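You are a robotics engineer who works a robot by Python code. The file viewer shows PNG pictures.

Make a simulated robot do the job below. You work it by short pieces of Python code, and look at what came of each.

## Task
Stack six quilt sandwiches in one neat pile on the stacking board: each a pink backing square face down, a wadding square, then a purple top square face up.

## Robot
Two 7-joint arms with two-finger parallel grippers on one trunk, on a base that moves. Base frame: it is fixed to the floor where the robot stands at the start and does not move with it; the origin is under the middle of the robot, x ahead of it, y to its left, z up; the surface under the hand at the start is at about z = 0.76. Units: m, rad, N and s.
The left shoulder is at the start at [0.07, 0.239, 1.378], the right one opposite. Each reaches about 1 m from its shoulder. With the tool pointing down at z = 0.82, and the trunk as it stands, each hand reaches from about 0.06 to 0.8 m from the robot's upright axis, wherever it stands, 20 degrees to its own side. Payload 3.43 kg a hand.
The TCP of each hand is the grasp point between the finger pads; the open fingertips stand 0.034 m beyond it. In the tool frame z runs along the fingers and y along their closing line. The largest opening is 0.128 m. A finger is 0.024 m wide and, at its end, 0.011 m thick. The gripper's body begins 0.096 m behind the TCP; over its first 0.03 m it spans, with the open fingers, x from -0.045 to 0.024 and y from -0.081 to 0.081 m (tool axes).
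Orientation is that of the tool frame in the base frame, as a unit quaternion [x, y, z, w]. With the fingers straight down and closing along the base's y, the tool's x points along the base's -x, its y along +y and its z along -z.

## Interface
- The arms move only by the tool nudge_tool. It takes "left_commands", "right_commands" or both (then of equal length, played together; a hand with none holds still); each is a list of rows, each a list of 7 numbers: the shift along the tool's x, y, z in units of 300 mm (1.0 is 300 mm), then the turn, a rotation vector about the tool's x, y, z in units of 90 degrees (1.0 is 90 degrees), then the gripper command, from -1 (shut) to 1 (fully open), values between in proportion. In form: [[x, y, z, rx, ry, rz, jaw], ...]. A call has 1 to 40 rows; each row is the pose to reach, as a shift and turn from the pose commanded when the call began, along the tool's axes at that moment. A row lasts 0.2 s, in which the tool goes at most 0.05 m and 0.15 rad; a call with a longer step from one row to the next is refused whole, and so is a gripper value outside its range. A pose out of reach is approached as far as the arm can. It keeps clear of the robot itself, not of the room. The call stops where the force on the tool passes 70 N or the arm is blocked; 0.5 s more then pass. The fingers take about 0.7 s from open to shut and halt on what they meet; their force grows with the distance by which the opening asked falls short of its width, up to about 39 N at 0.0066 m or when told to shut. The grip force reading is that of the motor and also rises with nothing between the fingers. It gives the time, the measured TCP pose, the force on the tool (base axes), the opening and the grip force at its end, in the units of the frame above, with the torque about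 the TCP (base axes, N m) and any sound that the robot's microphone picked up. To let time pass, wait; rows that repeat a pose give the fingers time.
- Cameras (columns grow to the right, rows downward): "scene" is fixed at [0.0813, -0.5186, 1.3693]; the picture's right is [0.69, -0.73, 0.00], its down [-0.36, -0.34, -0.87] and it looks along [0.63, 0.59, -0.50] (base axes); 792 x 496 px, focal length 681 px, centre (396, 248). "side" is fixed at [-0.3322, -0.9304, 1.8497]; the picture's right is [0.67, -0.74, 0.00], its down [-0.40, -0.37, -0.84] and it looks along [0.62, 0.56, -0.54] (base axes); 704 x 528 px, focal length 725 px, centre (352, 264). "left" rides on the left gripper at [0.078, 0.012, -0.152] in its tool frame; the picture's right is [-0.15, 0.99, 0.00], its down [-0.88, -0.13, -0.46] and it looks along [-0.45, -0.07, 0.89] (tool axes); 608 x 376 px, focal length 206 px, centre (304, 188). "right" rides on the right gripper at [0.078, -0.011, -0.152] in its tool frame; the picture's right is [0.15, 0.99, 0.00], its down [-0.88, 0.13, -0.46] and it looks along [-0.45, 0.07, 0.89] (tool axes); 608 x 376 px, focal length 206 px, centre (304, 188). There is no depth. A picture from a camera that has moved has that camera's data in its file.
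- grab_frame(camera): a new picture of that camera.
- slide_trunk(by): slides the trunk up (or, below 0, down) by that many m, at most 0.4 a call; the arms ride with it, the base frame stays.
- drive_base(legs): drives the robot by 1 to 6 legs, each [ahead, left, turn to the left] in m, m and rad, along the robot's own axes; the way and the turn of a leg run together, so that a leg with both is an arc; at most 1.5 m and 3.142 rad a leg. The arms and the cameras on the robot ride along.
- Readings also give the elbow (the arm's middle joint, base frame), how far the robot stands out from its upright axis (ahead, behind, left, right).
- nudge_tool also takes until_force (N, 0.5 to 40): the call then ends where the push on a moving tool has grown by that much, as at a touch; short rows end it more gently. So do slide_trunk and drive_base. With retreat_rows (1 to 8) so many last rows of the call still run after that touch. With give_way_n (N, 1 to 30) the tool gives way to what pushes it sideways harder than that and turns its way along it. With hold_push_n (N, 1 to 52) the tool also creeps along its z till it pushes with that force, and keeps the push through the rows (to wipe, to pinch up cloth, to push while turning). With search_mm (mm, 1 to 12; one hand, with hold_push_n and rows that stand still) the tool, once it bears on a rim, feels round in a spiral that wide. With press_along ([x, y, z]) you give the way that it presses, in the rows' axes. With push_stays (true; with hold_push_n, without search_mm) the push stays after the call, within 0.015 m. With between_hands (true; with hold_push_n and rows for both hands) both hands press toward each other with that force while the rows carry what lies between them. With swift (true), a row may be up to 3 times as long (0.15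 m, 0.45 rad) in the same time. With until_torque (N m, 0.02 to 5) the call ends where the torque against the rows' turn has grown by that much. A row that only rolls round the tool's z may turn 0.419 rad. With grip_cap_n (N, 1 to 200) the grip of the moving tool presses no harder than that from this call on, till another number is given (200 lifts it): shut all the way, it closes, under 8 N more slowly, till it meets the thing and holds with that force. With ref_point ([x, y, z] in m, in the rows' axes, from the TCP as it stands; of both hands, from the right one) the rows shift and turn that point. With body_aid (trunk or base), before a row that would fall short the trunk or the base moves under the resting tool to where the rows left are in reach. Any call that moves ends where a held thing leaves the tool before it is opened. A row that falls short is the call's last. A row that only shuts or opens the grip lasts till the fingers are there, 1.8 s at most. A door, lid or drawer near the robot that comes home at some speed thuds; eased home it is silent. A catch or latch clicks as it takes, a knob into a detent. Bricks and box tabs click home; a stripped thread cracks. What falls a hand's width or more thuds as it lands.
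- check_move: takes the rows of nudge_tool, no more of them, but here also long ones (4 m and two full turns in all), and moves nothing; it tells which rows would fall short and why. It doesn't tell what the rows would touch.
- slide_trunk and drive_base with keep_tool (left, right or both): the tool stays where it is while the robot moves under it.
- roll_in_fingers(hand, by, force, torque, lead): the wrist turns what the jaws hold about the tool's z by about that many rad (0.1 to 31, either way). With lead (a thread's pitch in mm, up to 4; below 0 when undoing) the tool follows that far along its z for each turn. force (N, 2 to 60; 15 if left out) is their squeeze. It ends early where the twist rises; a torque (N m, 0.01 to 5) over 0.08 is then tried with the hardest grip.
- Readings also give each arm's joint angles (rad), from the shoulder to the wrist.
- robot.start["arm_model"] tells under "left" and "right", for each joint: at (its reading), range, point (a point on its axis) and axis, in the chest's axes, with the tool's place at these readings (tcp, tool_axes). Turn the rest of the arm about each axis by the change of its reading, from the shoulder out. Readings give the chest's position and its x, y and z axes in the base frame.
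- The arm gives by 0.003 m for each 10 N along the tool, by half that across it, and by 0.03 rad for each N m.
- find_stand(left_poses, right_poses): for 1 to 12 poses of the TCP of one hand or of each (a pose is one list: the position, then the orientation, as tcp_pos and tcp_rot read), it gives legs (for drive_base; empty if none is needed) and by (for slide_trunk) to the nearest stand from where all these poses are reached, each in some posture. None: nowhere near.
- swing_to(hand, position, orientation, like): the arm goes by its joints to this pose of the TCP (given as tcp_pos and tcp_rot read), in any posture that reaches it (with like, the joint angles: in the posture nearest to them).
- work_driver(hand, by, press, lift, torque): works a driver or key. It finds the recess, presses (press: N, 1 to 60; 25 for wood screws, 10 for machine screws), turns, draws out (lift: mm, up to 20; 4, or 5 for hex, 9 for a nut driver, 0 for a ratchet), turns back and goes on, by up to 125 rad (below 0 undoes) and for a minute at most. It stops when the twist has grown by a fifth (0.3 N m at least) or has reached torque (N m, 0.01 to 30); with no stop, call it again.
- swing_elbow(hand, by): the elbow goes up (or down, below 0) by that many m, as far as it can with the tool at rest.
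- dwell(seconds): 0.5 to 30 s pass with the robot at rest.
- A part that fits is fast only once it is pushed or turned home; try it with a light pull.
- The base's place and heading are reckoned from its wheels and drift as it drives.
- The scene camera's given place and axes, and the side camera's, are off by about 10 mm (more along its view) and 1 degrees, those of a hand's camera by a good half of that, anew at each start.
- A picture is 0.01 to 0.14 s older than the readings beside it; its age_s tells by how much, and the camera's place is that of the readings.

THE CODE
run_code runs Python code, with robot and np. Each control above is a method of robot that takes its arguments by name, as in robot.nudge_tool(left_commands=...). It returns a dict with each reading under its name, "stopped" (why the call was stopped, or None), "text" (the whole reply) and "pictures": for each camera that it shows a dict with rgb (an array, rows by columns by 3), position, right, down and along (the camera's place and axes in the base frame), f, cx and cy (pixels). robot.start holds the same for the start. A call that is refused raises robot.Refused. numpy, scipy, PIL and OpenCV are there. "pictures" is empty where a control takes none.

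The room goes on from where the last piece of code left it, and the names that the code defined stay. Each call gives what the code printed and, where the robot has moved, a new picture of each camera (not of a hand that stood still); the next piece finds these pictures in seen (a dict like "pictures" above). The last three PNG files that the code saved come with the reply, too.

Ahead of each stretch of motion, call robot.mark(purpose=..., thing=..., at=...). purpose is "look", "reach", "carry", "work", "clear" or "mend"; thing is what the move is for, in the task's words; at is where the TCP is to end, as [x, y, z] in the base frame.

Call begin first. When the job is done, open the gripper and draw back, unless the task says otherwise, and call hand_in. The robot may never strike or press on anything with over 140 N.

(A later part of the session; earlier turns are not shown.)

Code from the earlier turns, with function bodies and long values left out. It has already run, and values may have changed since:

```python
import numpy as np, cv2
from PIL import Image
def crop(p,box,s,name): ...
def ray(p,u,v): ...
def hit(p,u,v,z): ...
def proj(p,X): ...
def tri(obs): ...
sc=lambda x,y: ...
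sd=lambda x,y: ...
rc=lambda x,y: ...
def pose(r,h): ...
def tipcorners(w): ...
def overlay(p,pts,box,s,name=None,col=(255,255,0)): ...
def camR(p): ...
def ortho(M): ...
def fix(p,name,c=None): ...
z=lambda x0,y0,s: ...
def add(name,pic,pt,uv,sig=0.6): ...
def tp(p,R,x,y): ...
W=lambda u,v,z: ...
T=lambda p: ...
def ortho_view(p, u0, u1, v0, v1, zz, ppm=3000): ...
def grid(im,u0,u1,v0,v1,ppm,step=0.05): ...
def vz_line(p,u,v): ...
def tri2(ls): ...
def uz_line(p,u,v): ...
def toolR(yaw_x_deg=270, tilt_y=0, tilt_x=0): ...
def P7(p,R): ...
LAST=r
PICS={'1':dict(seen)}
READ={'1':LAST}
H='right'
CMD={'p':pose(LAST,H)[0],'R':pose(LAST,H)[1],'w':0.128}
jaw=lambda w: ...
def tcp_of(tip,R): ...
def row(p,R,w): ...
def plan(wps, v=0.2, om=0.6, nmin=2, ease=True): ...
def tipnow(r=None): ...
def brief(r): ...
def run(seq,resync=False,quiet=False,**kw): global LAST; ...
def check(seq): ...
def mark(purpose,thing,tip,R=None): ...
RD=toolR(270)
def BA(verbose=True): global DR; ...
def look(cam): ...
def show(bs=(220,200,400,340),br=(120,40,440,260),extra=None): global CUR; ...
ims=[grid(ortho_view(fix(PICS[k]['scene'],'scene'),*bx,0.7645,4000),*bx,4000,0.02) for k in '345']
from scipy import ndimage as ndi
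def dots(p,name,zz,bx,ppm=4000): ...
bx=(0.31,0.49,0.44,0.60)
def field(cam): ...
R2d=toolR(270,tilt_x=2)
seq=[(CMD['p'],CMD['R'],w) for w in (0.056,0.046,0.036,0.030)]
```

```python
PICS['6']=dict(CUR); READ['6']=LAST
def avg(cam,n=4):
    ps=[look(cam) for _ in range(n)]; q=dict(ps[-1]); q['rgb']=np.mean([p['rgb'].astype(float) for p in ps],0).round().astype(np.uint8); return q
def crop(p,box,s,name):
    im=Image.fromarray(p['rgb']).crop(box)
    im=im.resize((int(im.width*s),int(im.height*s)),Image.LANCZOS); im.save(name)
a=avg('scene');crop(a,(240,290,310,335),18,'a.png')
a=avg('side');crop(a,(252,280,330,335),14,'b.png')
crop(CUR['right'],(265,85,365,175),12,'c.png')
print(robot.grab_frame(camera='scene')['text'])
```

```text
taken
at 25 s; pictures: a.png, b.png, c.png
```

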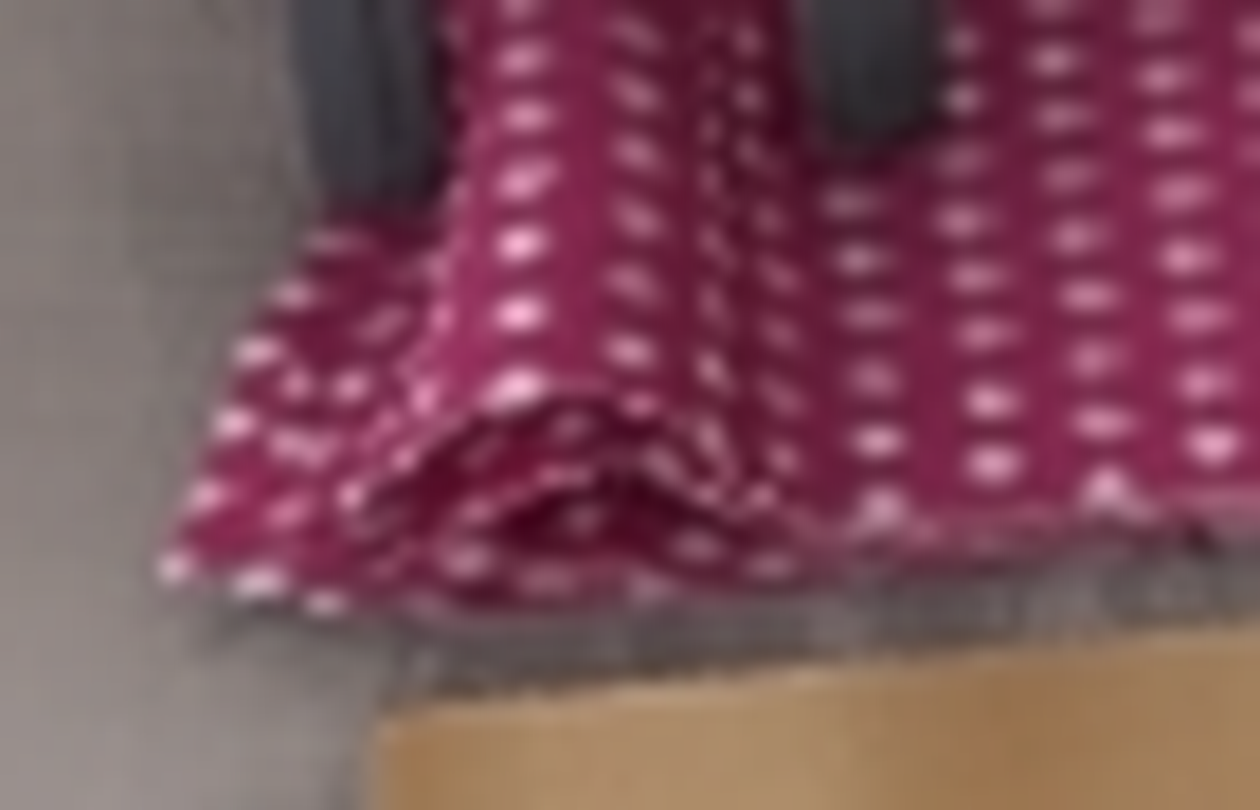

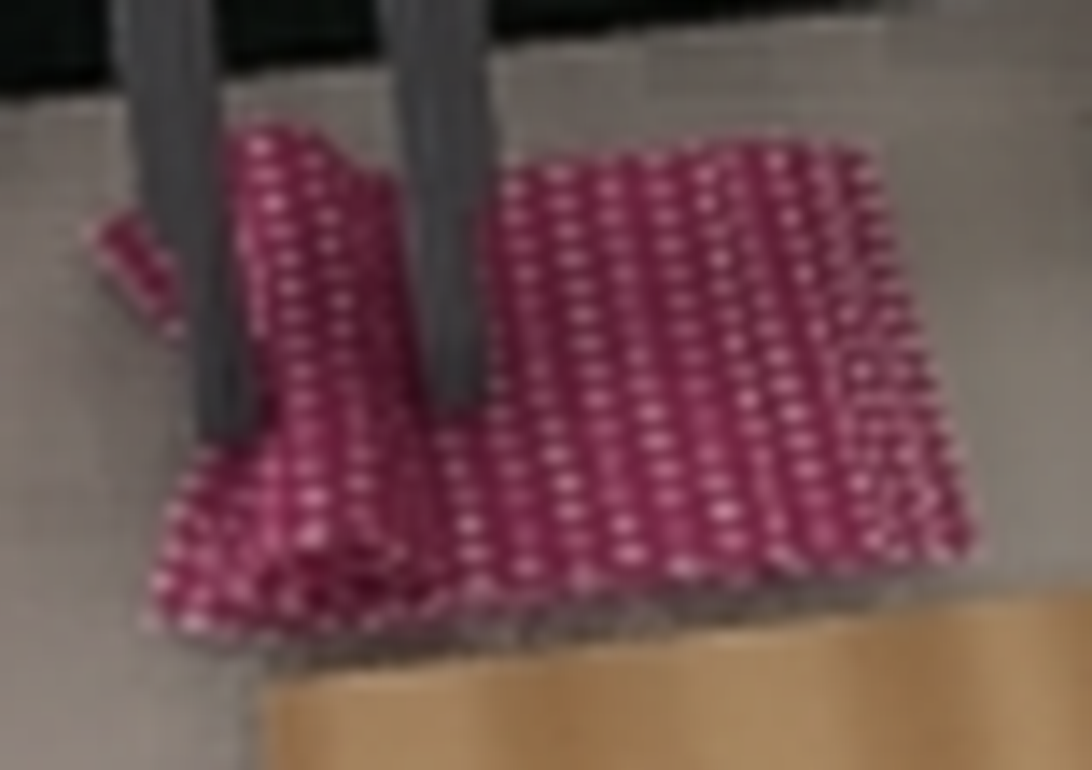

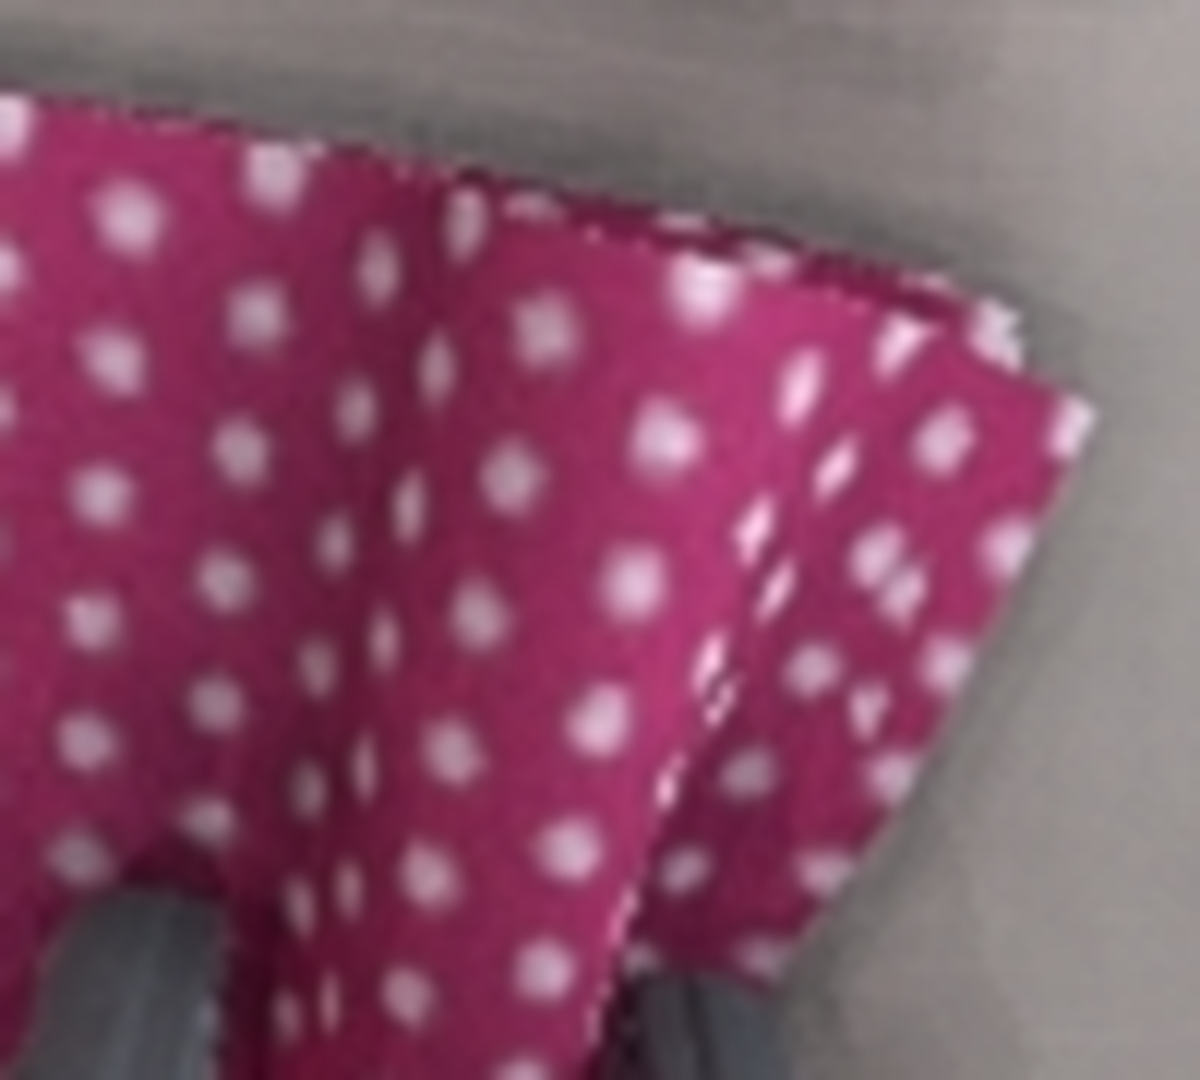

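```python
t0=T(CMD['p']+0.034*CMD['R'][:,2]); R_=CMD['R']
mark('work','pink backing square',t0+[-0.018,0,0.0003])
seq=[(tcp_of(t0+[-d,0,0.0003],R_),R_,w) for d,w in ((0.004,0.030),(0.009,0.030),(0.014,0.028),(0.018,0.020))]
r=run(seq)
show(bs=(230,250,370,335),br=(140,60,400,250))
```

```text
t 26.4 tip [0.3523 0.5199 0.7661] F [ 0.4 -0.2  2.1] w 0.0195 g 0.1 elb [0.54 0.29 1.18] chz 1.3784 stop None ["right joints allow a turn about the tool's z of: [5.934, -0.698]"]
at 26 s; pictures: scene, right, side, a.png, b.png
```

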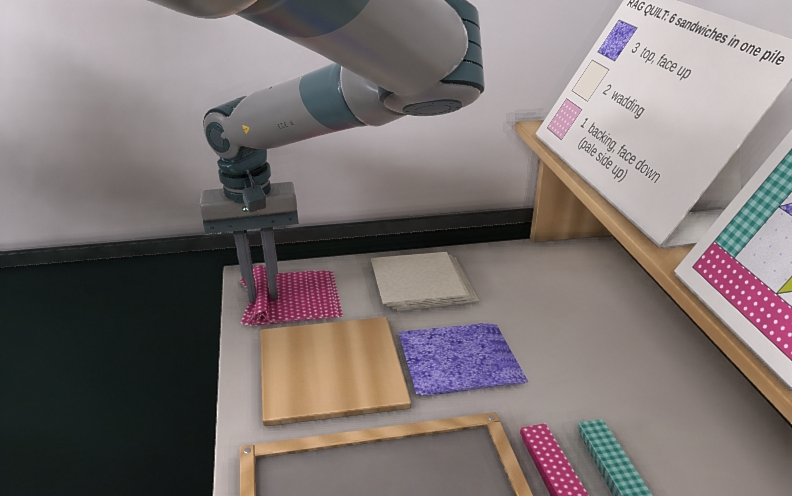

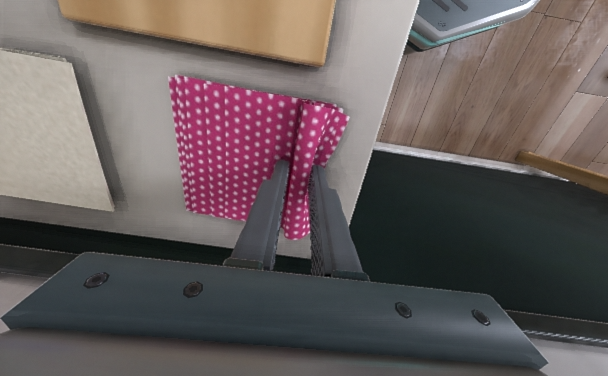

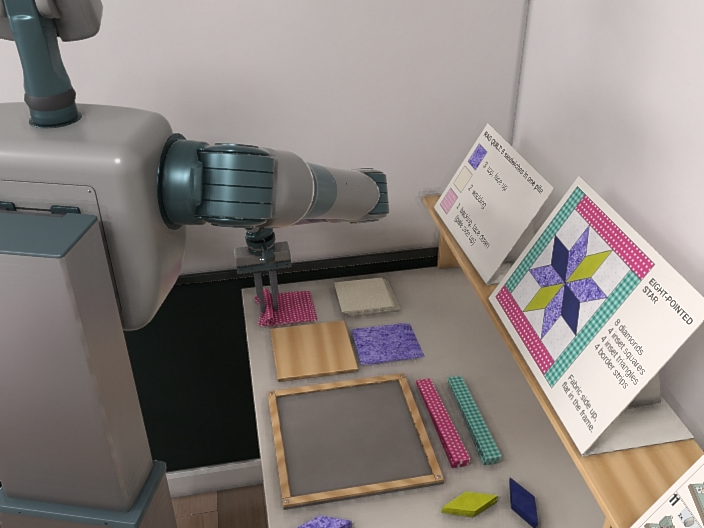

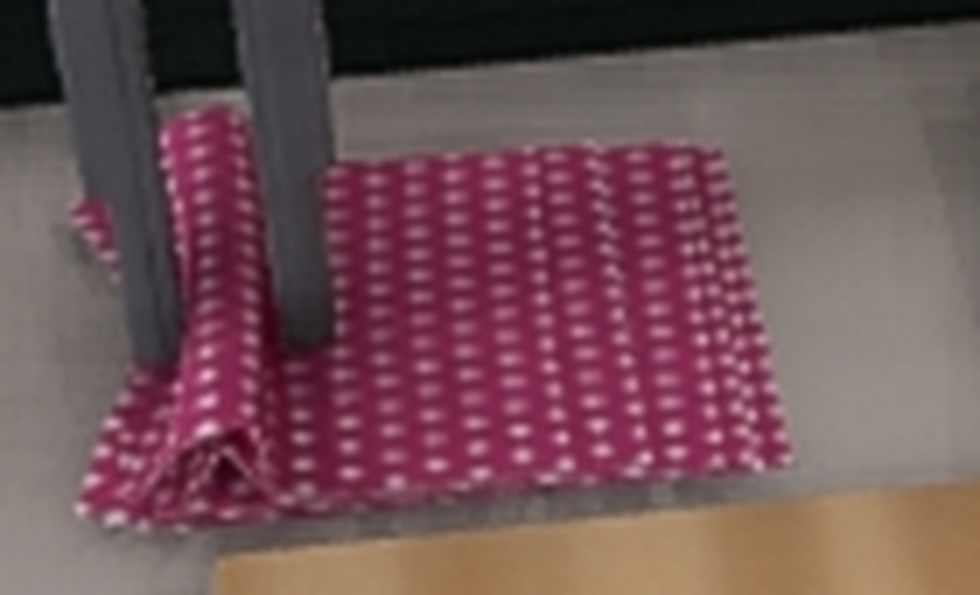

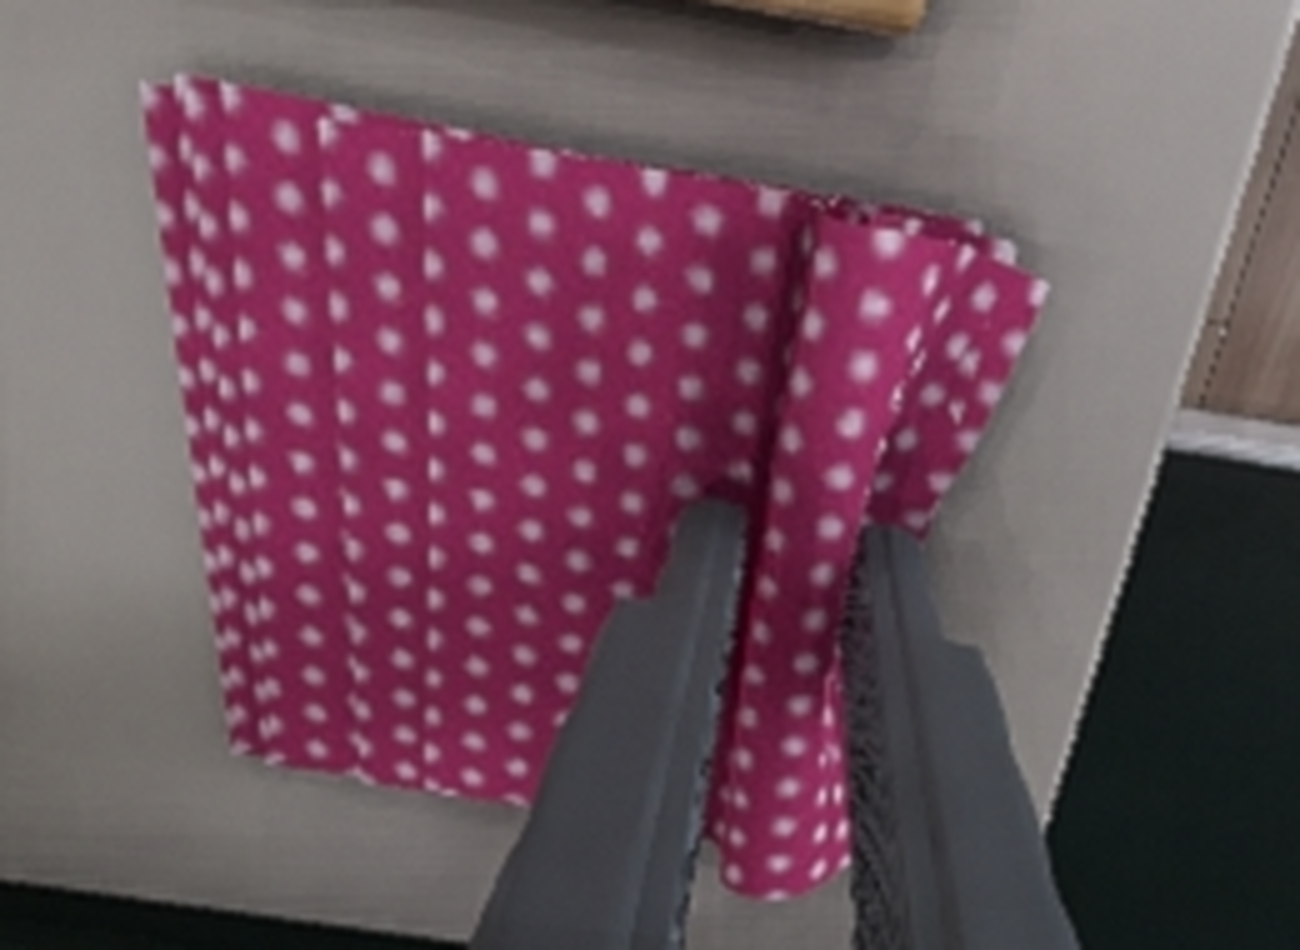

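```python
PICS['7']=dict(CUR); READ['7']=LAST
t0=T(CMD['p']+0.034*CMD['R'][:,2]); R_=CMD['R']; print(t0)
mark('mend','pink backing square',(0.40,0.52,0.785))
seq=[(tcp_of(t0+[d,0,0.0002],R_),R_,0.020+2*d) for d in (0.004,0.009,0.014,0.018,0.018)]
seq+=[(tcp_of(t0+[d,0,h],RD),RD,0.056) for d,h in ((0.018,0.005),(0.022,0.014),(0.034,0.02),(0.046,0.02))]
r=run(seq)
show(bs=(230,250,370,335),br=(140,60,400,250))
bx=(0.28,0.52,0.43,0.61)
Image.fromarray(np.hstack([grid(ortho_view(fix(CUR[c],c),*bx,0.7645,4000),*bx,4000,0.02) for c in('right','scene')])).save('c.png')
```

```text
[0.35047012 0.51984646 0.76591966]
t 28.9 tip [0.3978 0.5197 0.7838] F [ 0.2 -0.3  0.6] w 0.0559 g 0.1 elb [0.58 0.27 1.2 ] chz 1.3784 stop None ["right joints allow a turn about the tool's z of: [6.109, -0.524]"]
at 29 s; pictures: scene, right, side, a.png, b.png, c.png
```

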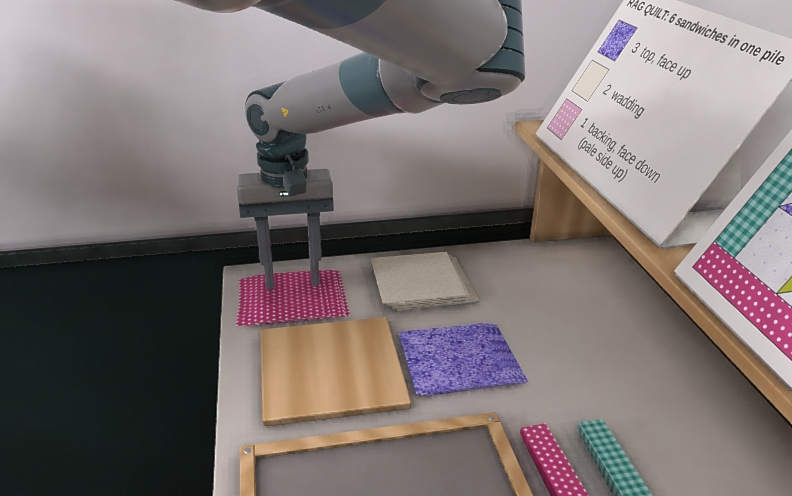

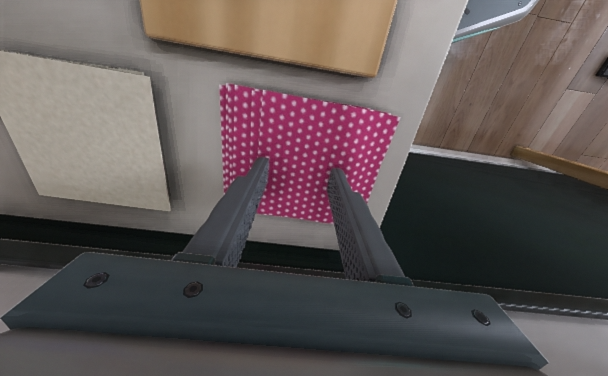

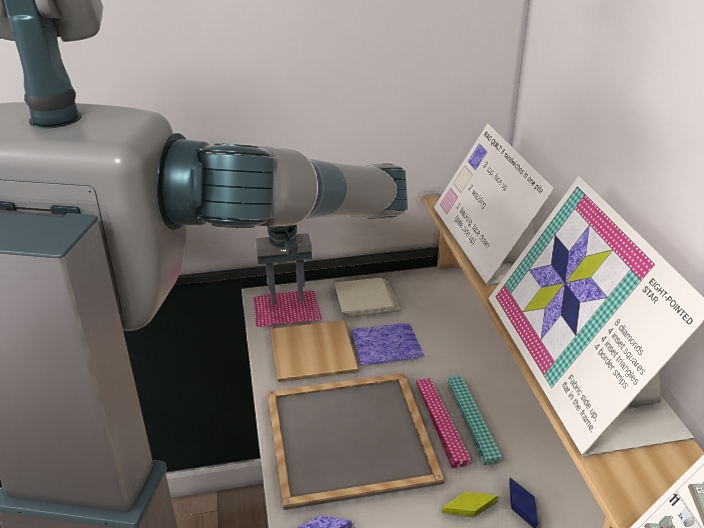

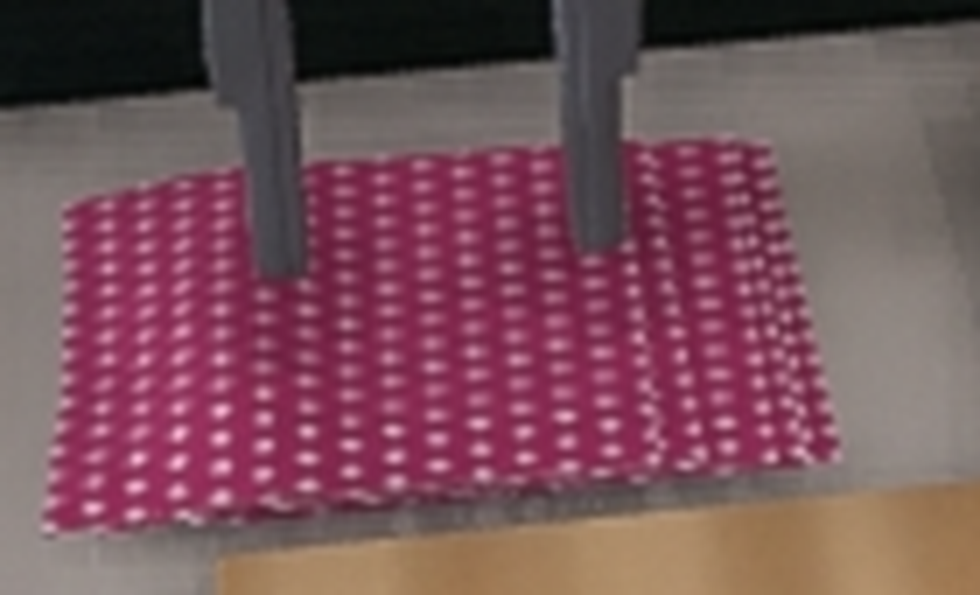

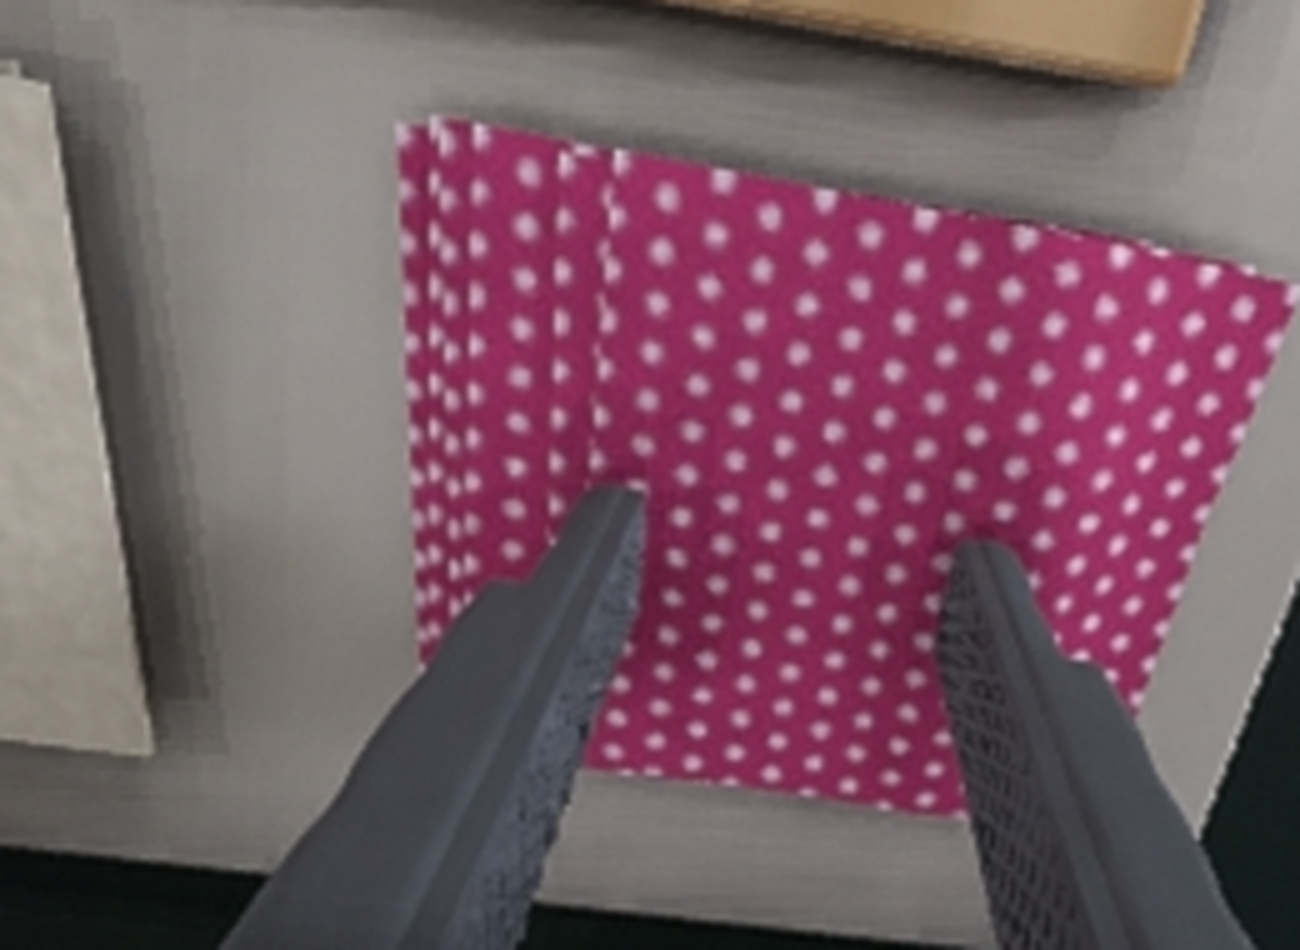

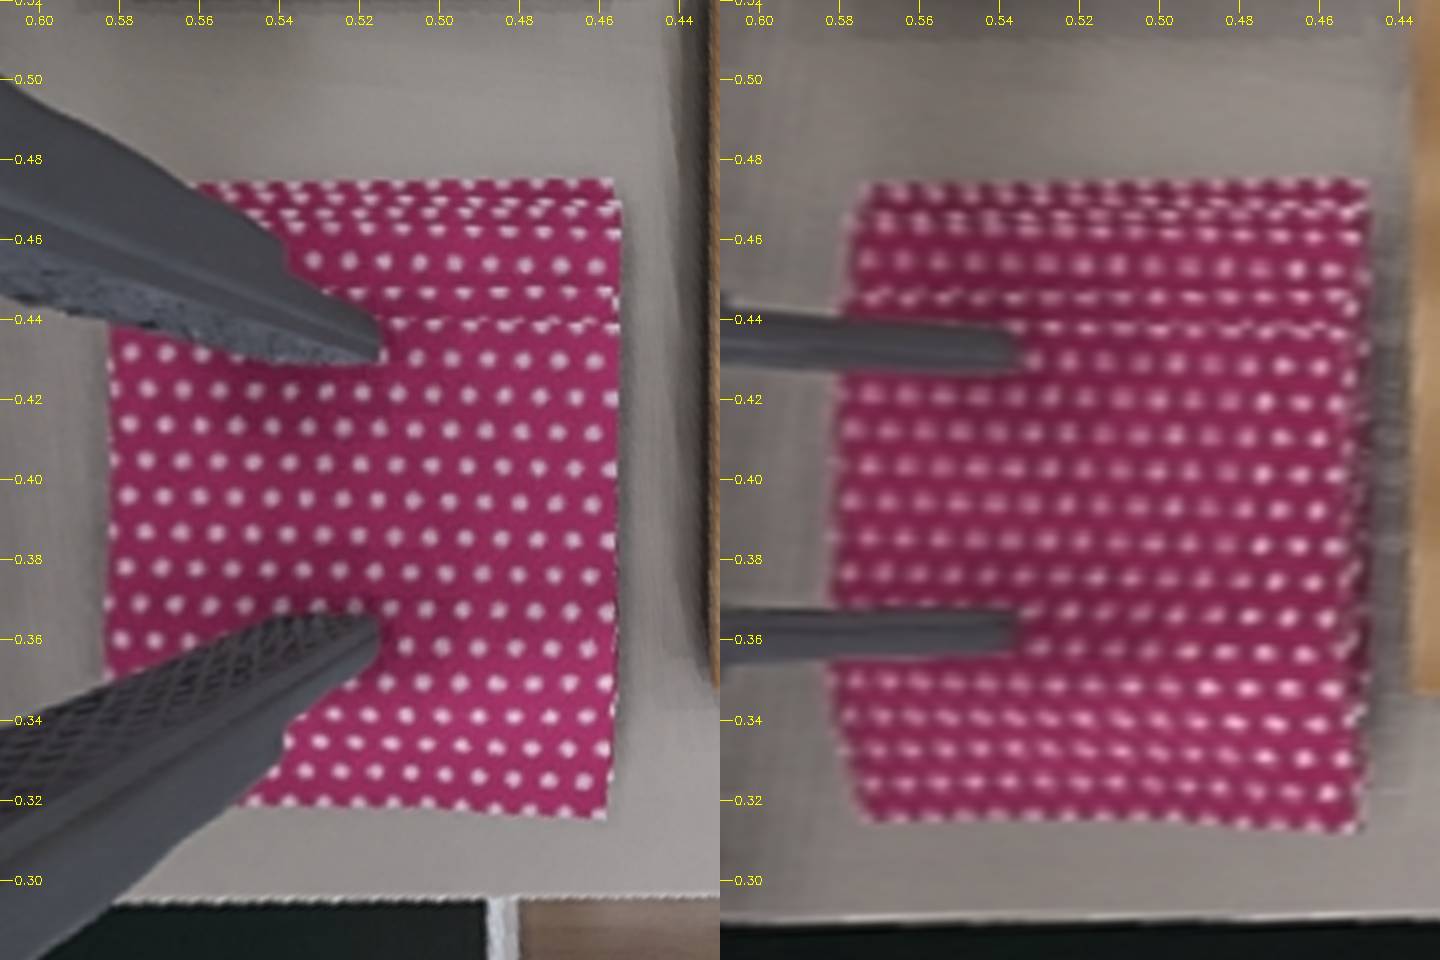

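```python
PICS['8']=dict(CUR); READ['8']=LAST
def brief(r):
    ex=[l for l in r['text'].split('\n') if not l.startswith(('left_','right_','time_s','trunk','robot x','stands','chest','right joints allow','stopped'))]
    print('t',r['time_s'],'tip',tipnow(r).round(4),'F',T(r[H+'_force']).round(2),'w',r[H+'_width'],'g',r[H+'_gripper_force'],'elb',T(r[H+'_elbow']).round(2),'chz',r['chest position'][2],'stop',(r['stopped'] or '')[:70],ex)
uc,vc,w0=0.406,0.520,0.054
mark('reach','pink backing square',(uc,vc,0.766),RD)
seq=plan([((uc,vc,0.768),RD,w0)],v=0.06)
r=run(seq)
seq=[(tcp_of((uc,vc,0.768-0.0005*i),RD),RD,w0) for i in range(1,14)]
r=run(seq,until_force=1.2)
mark('work','pink backing square',(uc,vc,0.766),RD)
seq=[(CMD['p'],CMD['R'],w) for w in (0.046,0.038,0.030,0.022)]
r=run(seq,resync=True,hold_push_n=1.0)
show(bs=(230,250,370,335),br=(140,60,400,250))
```

```text
t 30.0 tip [0.4051 0.5196 0.767 ] F [-0.26  0.18  0.8 ] w 0.054 g 0.0 elb [0.57 0.26 1.19] chz 1.3784 stop  []
t 31.6 tip [0.4064 0.5186 0.7655] F [-0.78  0.04  1.6 ] w 0.054 g 0.1 elb [0.57 0.26 1.19] chz 1.3783 stop stopped in row 6 (right hand): the force on the tool changed by as muc []
t 33.6 tip [0.4066 0.519  0.7659] F [0.68 0.76 0.5 ] w 0.0218 g 0.0 elb [0.57 0.26 1.19] chz 1.3784 stop  []
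at 34 s; pictures: scene, right, side, a.png, b.png
```

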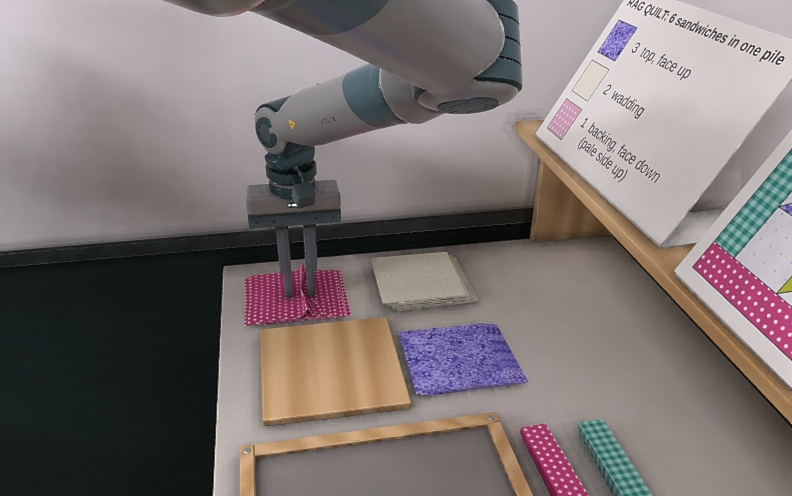

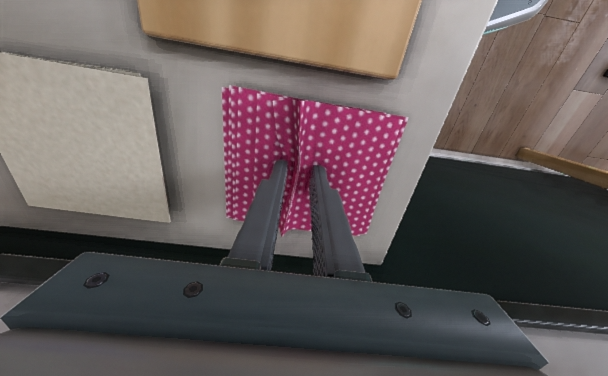

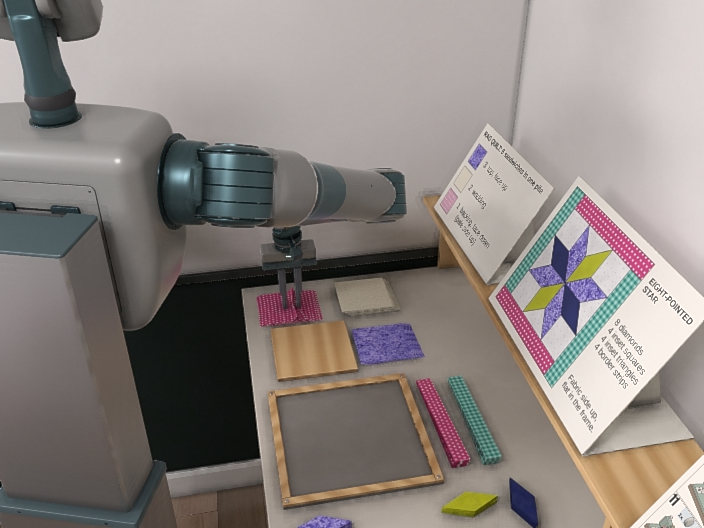

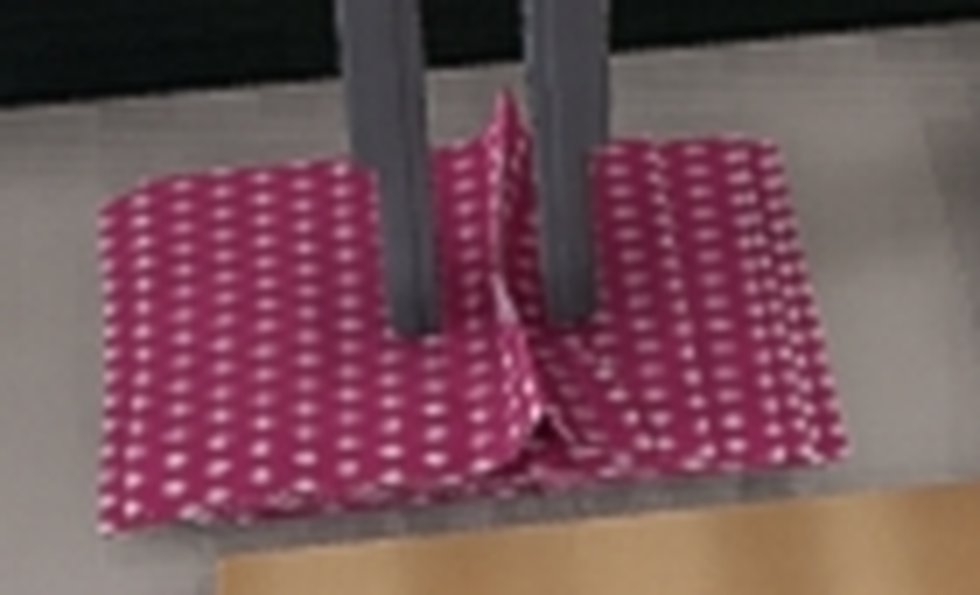

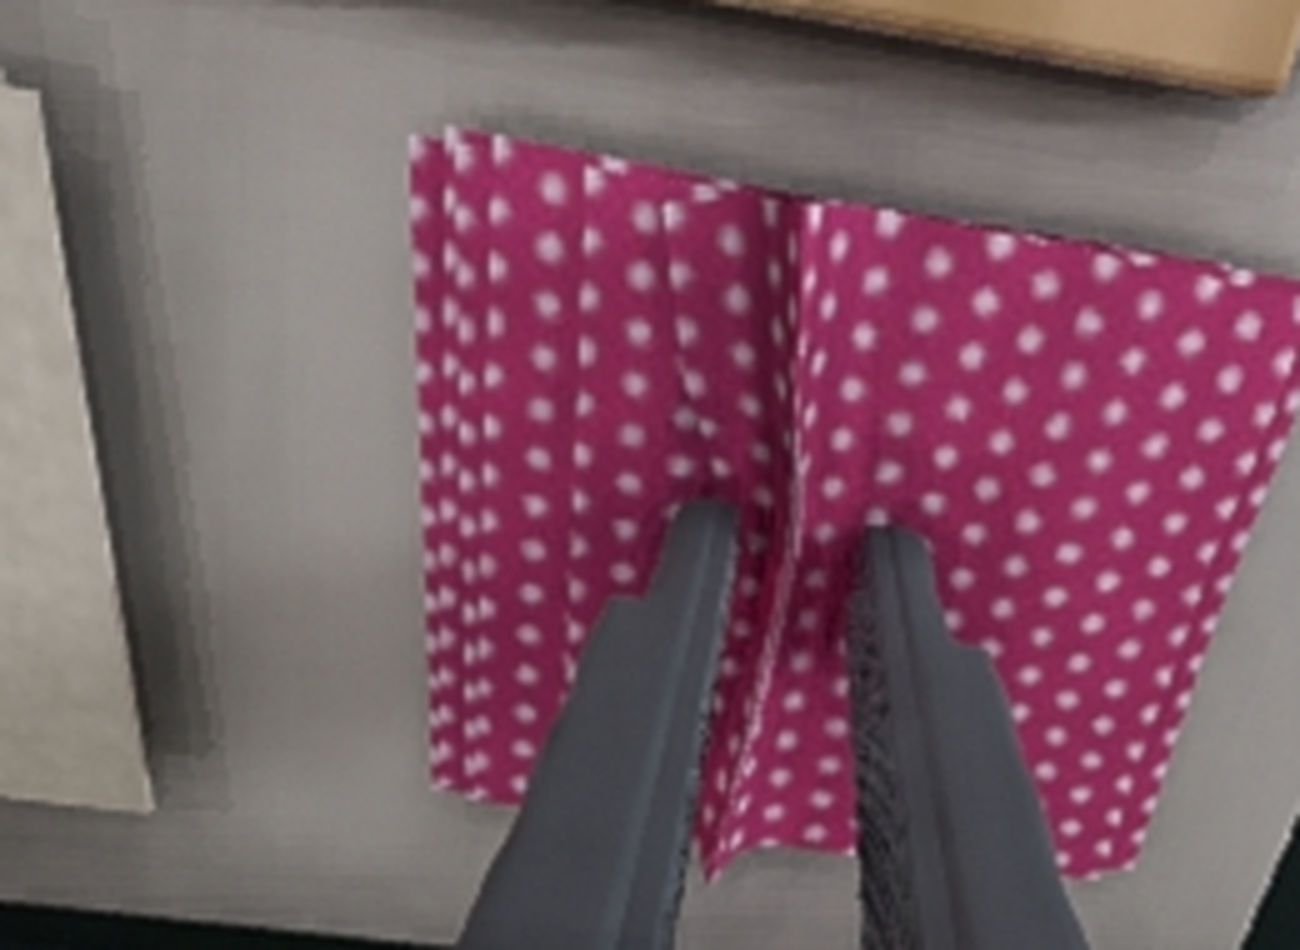

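```python
PICS['9']=dict(CUR); READ['9']=LAST
seq=[(CMD['p'],CMD['R'],w) for w in (0.012,0.0)]
r=run(seq)
mark('carry','pink backing square',(0.375,0.52,0.875),RD)
r=run(plan([((0.402,0.519,0.80),RD,0.0),((0.375,0.519,0.875),RD,0.0)],v=0.1))
show(bs=(220,190,380,335),br=(140,60,420,260),extra=(240,230,350,335))
```

```text
t 34.8 tip [0.4069 0.519  0.7658] F [0.66 0.12 0.3 ] w 0.0021 g 39.3 elb [0.57 0.26 1.19] chz 1.3783 stop  []
t 36.6 tip [0.3767 0.5187 0.8756] F [-0.16 -0.12 -0.5 ] w 0.0021 g 39.4 elb [0.59 0.27 1.24] chz 1.3783 stop  []
at 37 s; pictures: scene, right, side, a.png, b.png, c.png
```

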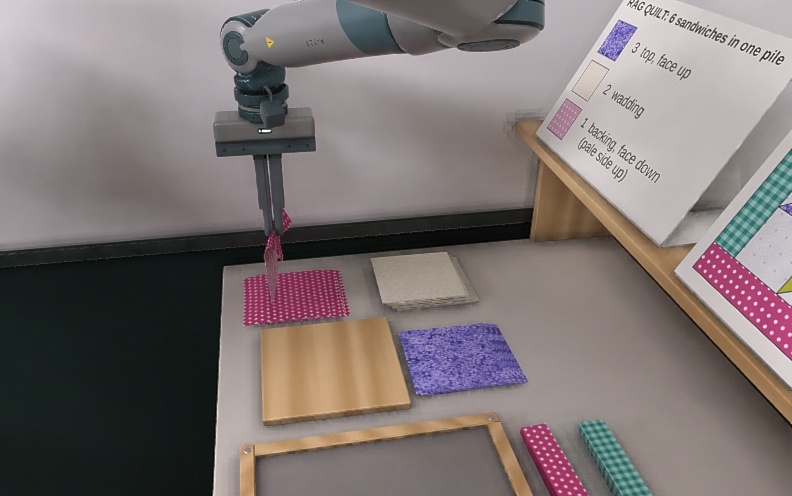

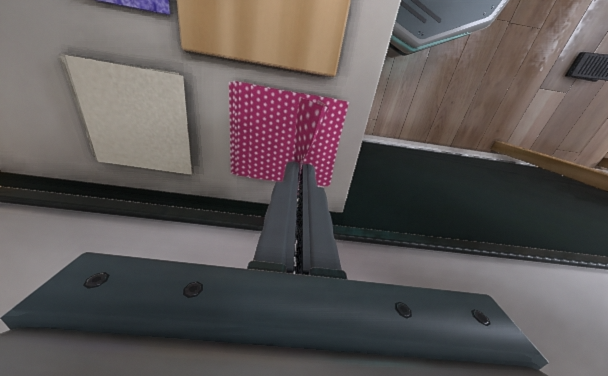

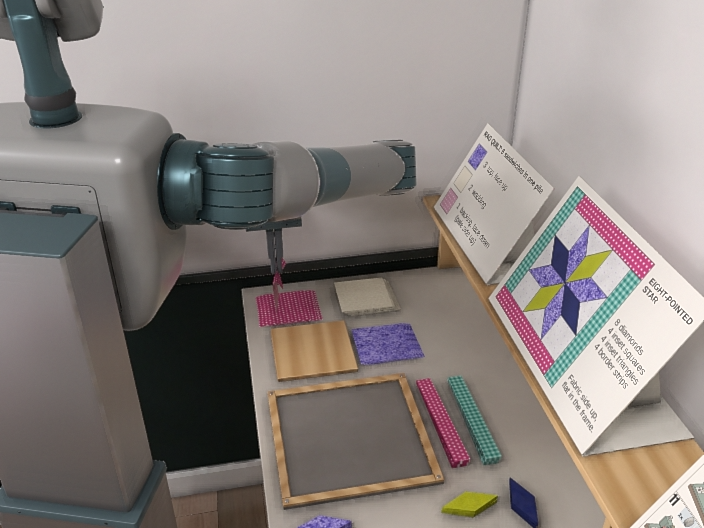

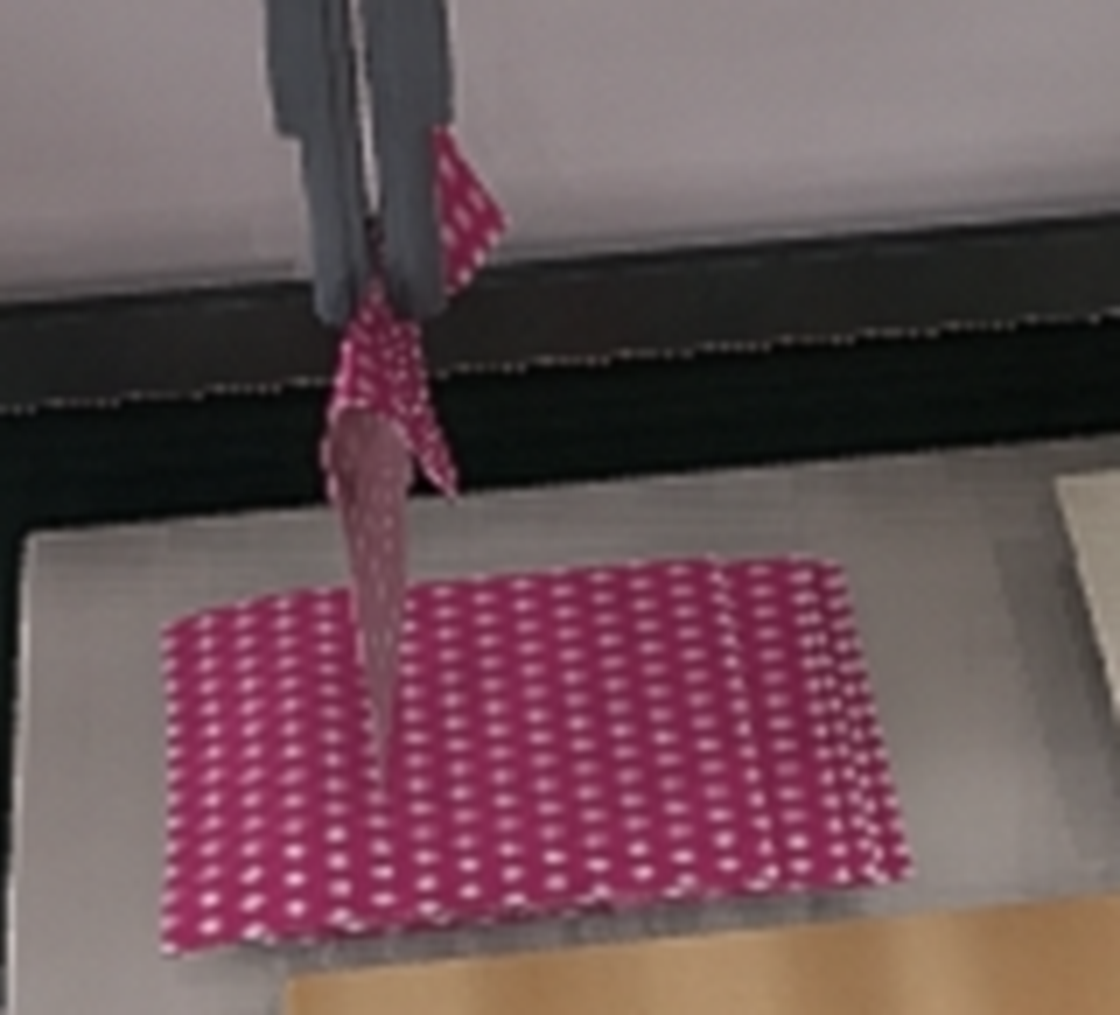

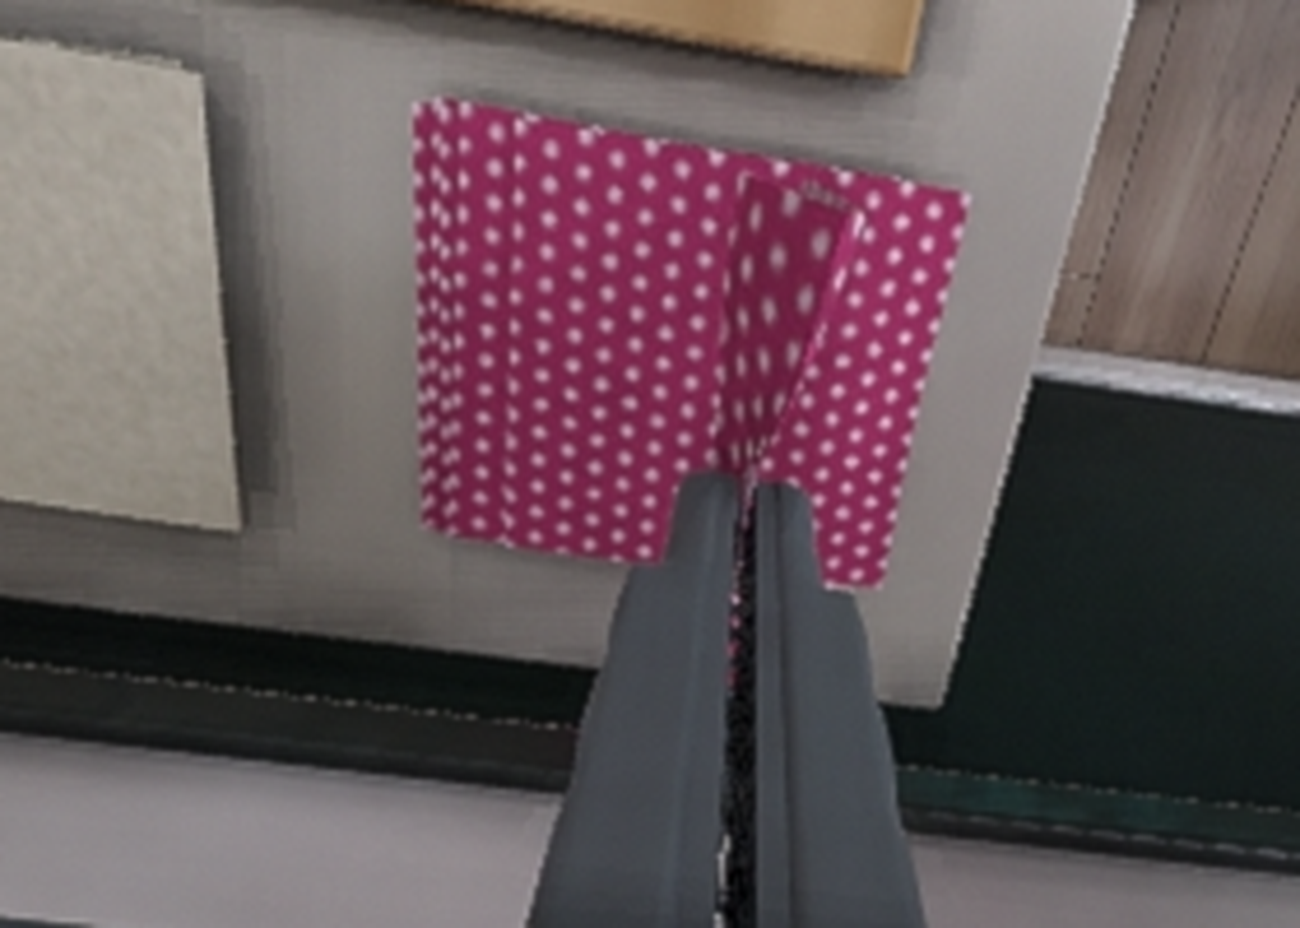

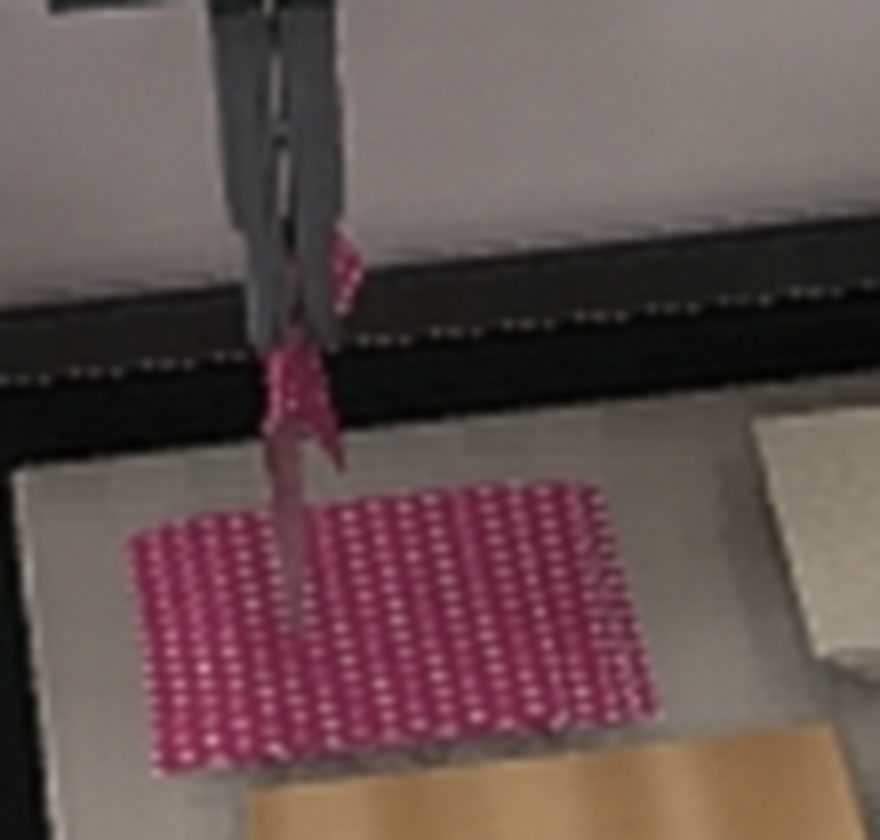

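```python
PICS['10']=dict(CUR); READ['10']=LAST
def hit_v(p,uu,vv,v):
    d=T(ray(p,uu,vv)); o=T(p['position']); return o+d*(v-o[1])/d[1]
Sc=fix(CUR['scene'],'scene'); q=z(220,190,7)
print('bottom',hit_v(Sc,*q(381,795),0.4555),'ridge',hit_v(Sc,*q(340,412),0.4555),'flap',hit_v(Sc,*q(457,498),0.4555))
ZB=0.770; UC,VC=0.436,0.342
RP=toolR(270,tilt_x=20)
wps=[((0.43,0.45,0.885),toolR(270,tilt_x=8),0),((0.495,VC+0.008,0.872),RP,0),((0.497,VC,ZB+0.080),RP,0)]
seq=plan(wps,v=0.16)
wps2=[((0.490,VC,ZB+0.066),RP,0),((0.472,VC,ZB+0.045),RP,0),((0.450,VC,ZB+0.023),RP,0),((0.434,VC,ZB+0.012),RP,0),((0.423,VC,ZB+0.010),RP,0)]
seq+= [(tcp_of(t,R),R,w) for t,R,w in wps2]
print(check(seq))
mark('carry','pink backing square',wps2[-1][0],RP)
r=run(seq)
show(bs=(240,280,430,440),br=(140,40,420,260),extra=(255,280,375,390))
```

```text
bottom [0.36815883 0.4555     0.79410879] ridge [0.36750144 0.4555     0.884789  ] flap [0.38837679 0.4555     0.86306886]
every row is in reach
t 40.7 tip [0.4223 0.3406 0.7812] F [-0.8  0.4 -0.7] w 0.0021 g 39.0 elb [0.61 0.21 1.18] chz 1.3784 stop  []
at 41 s; pictures: scene, right, side, a.png, b.png, c.png
```

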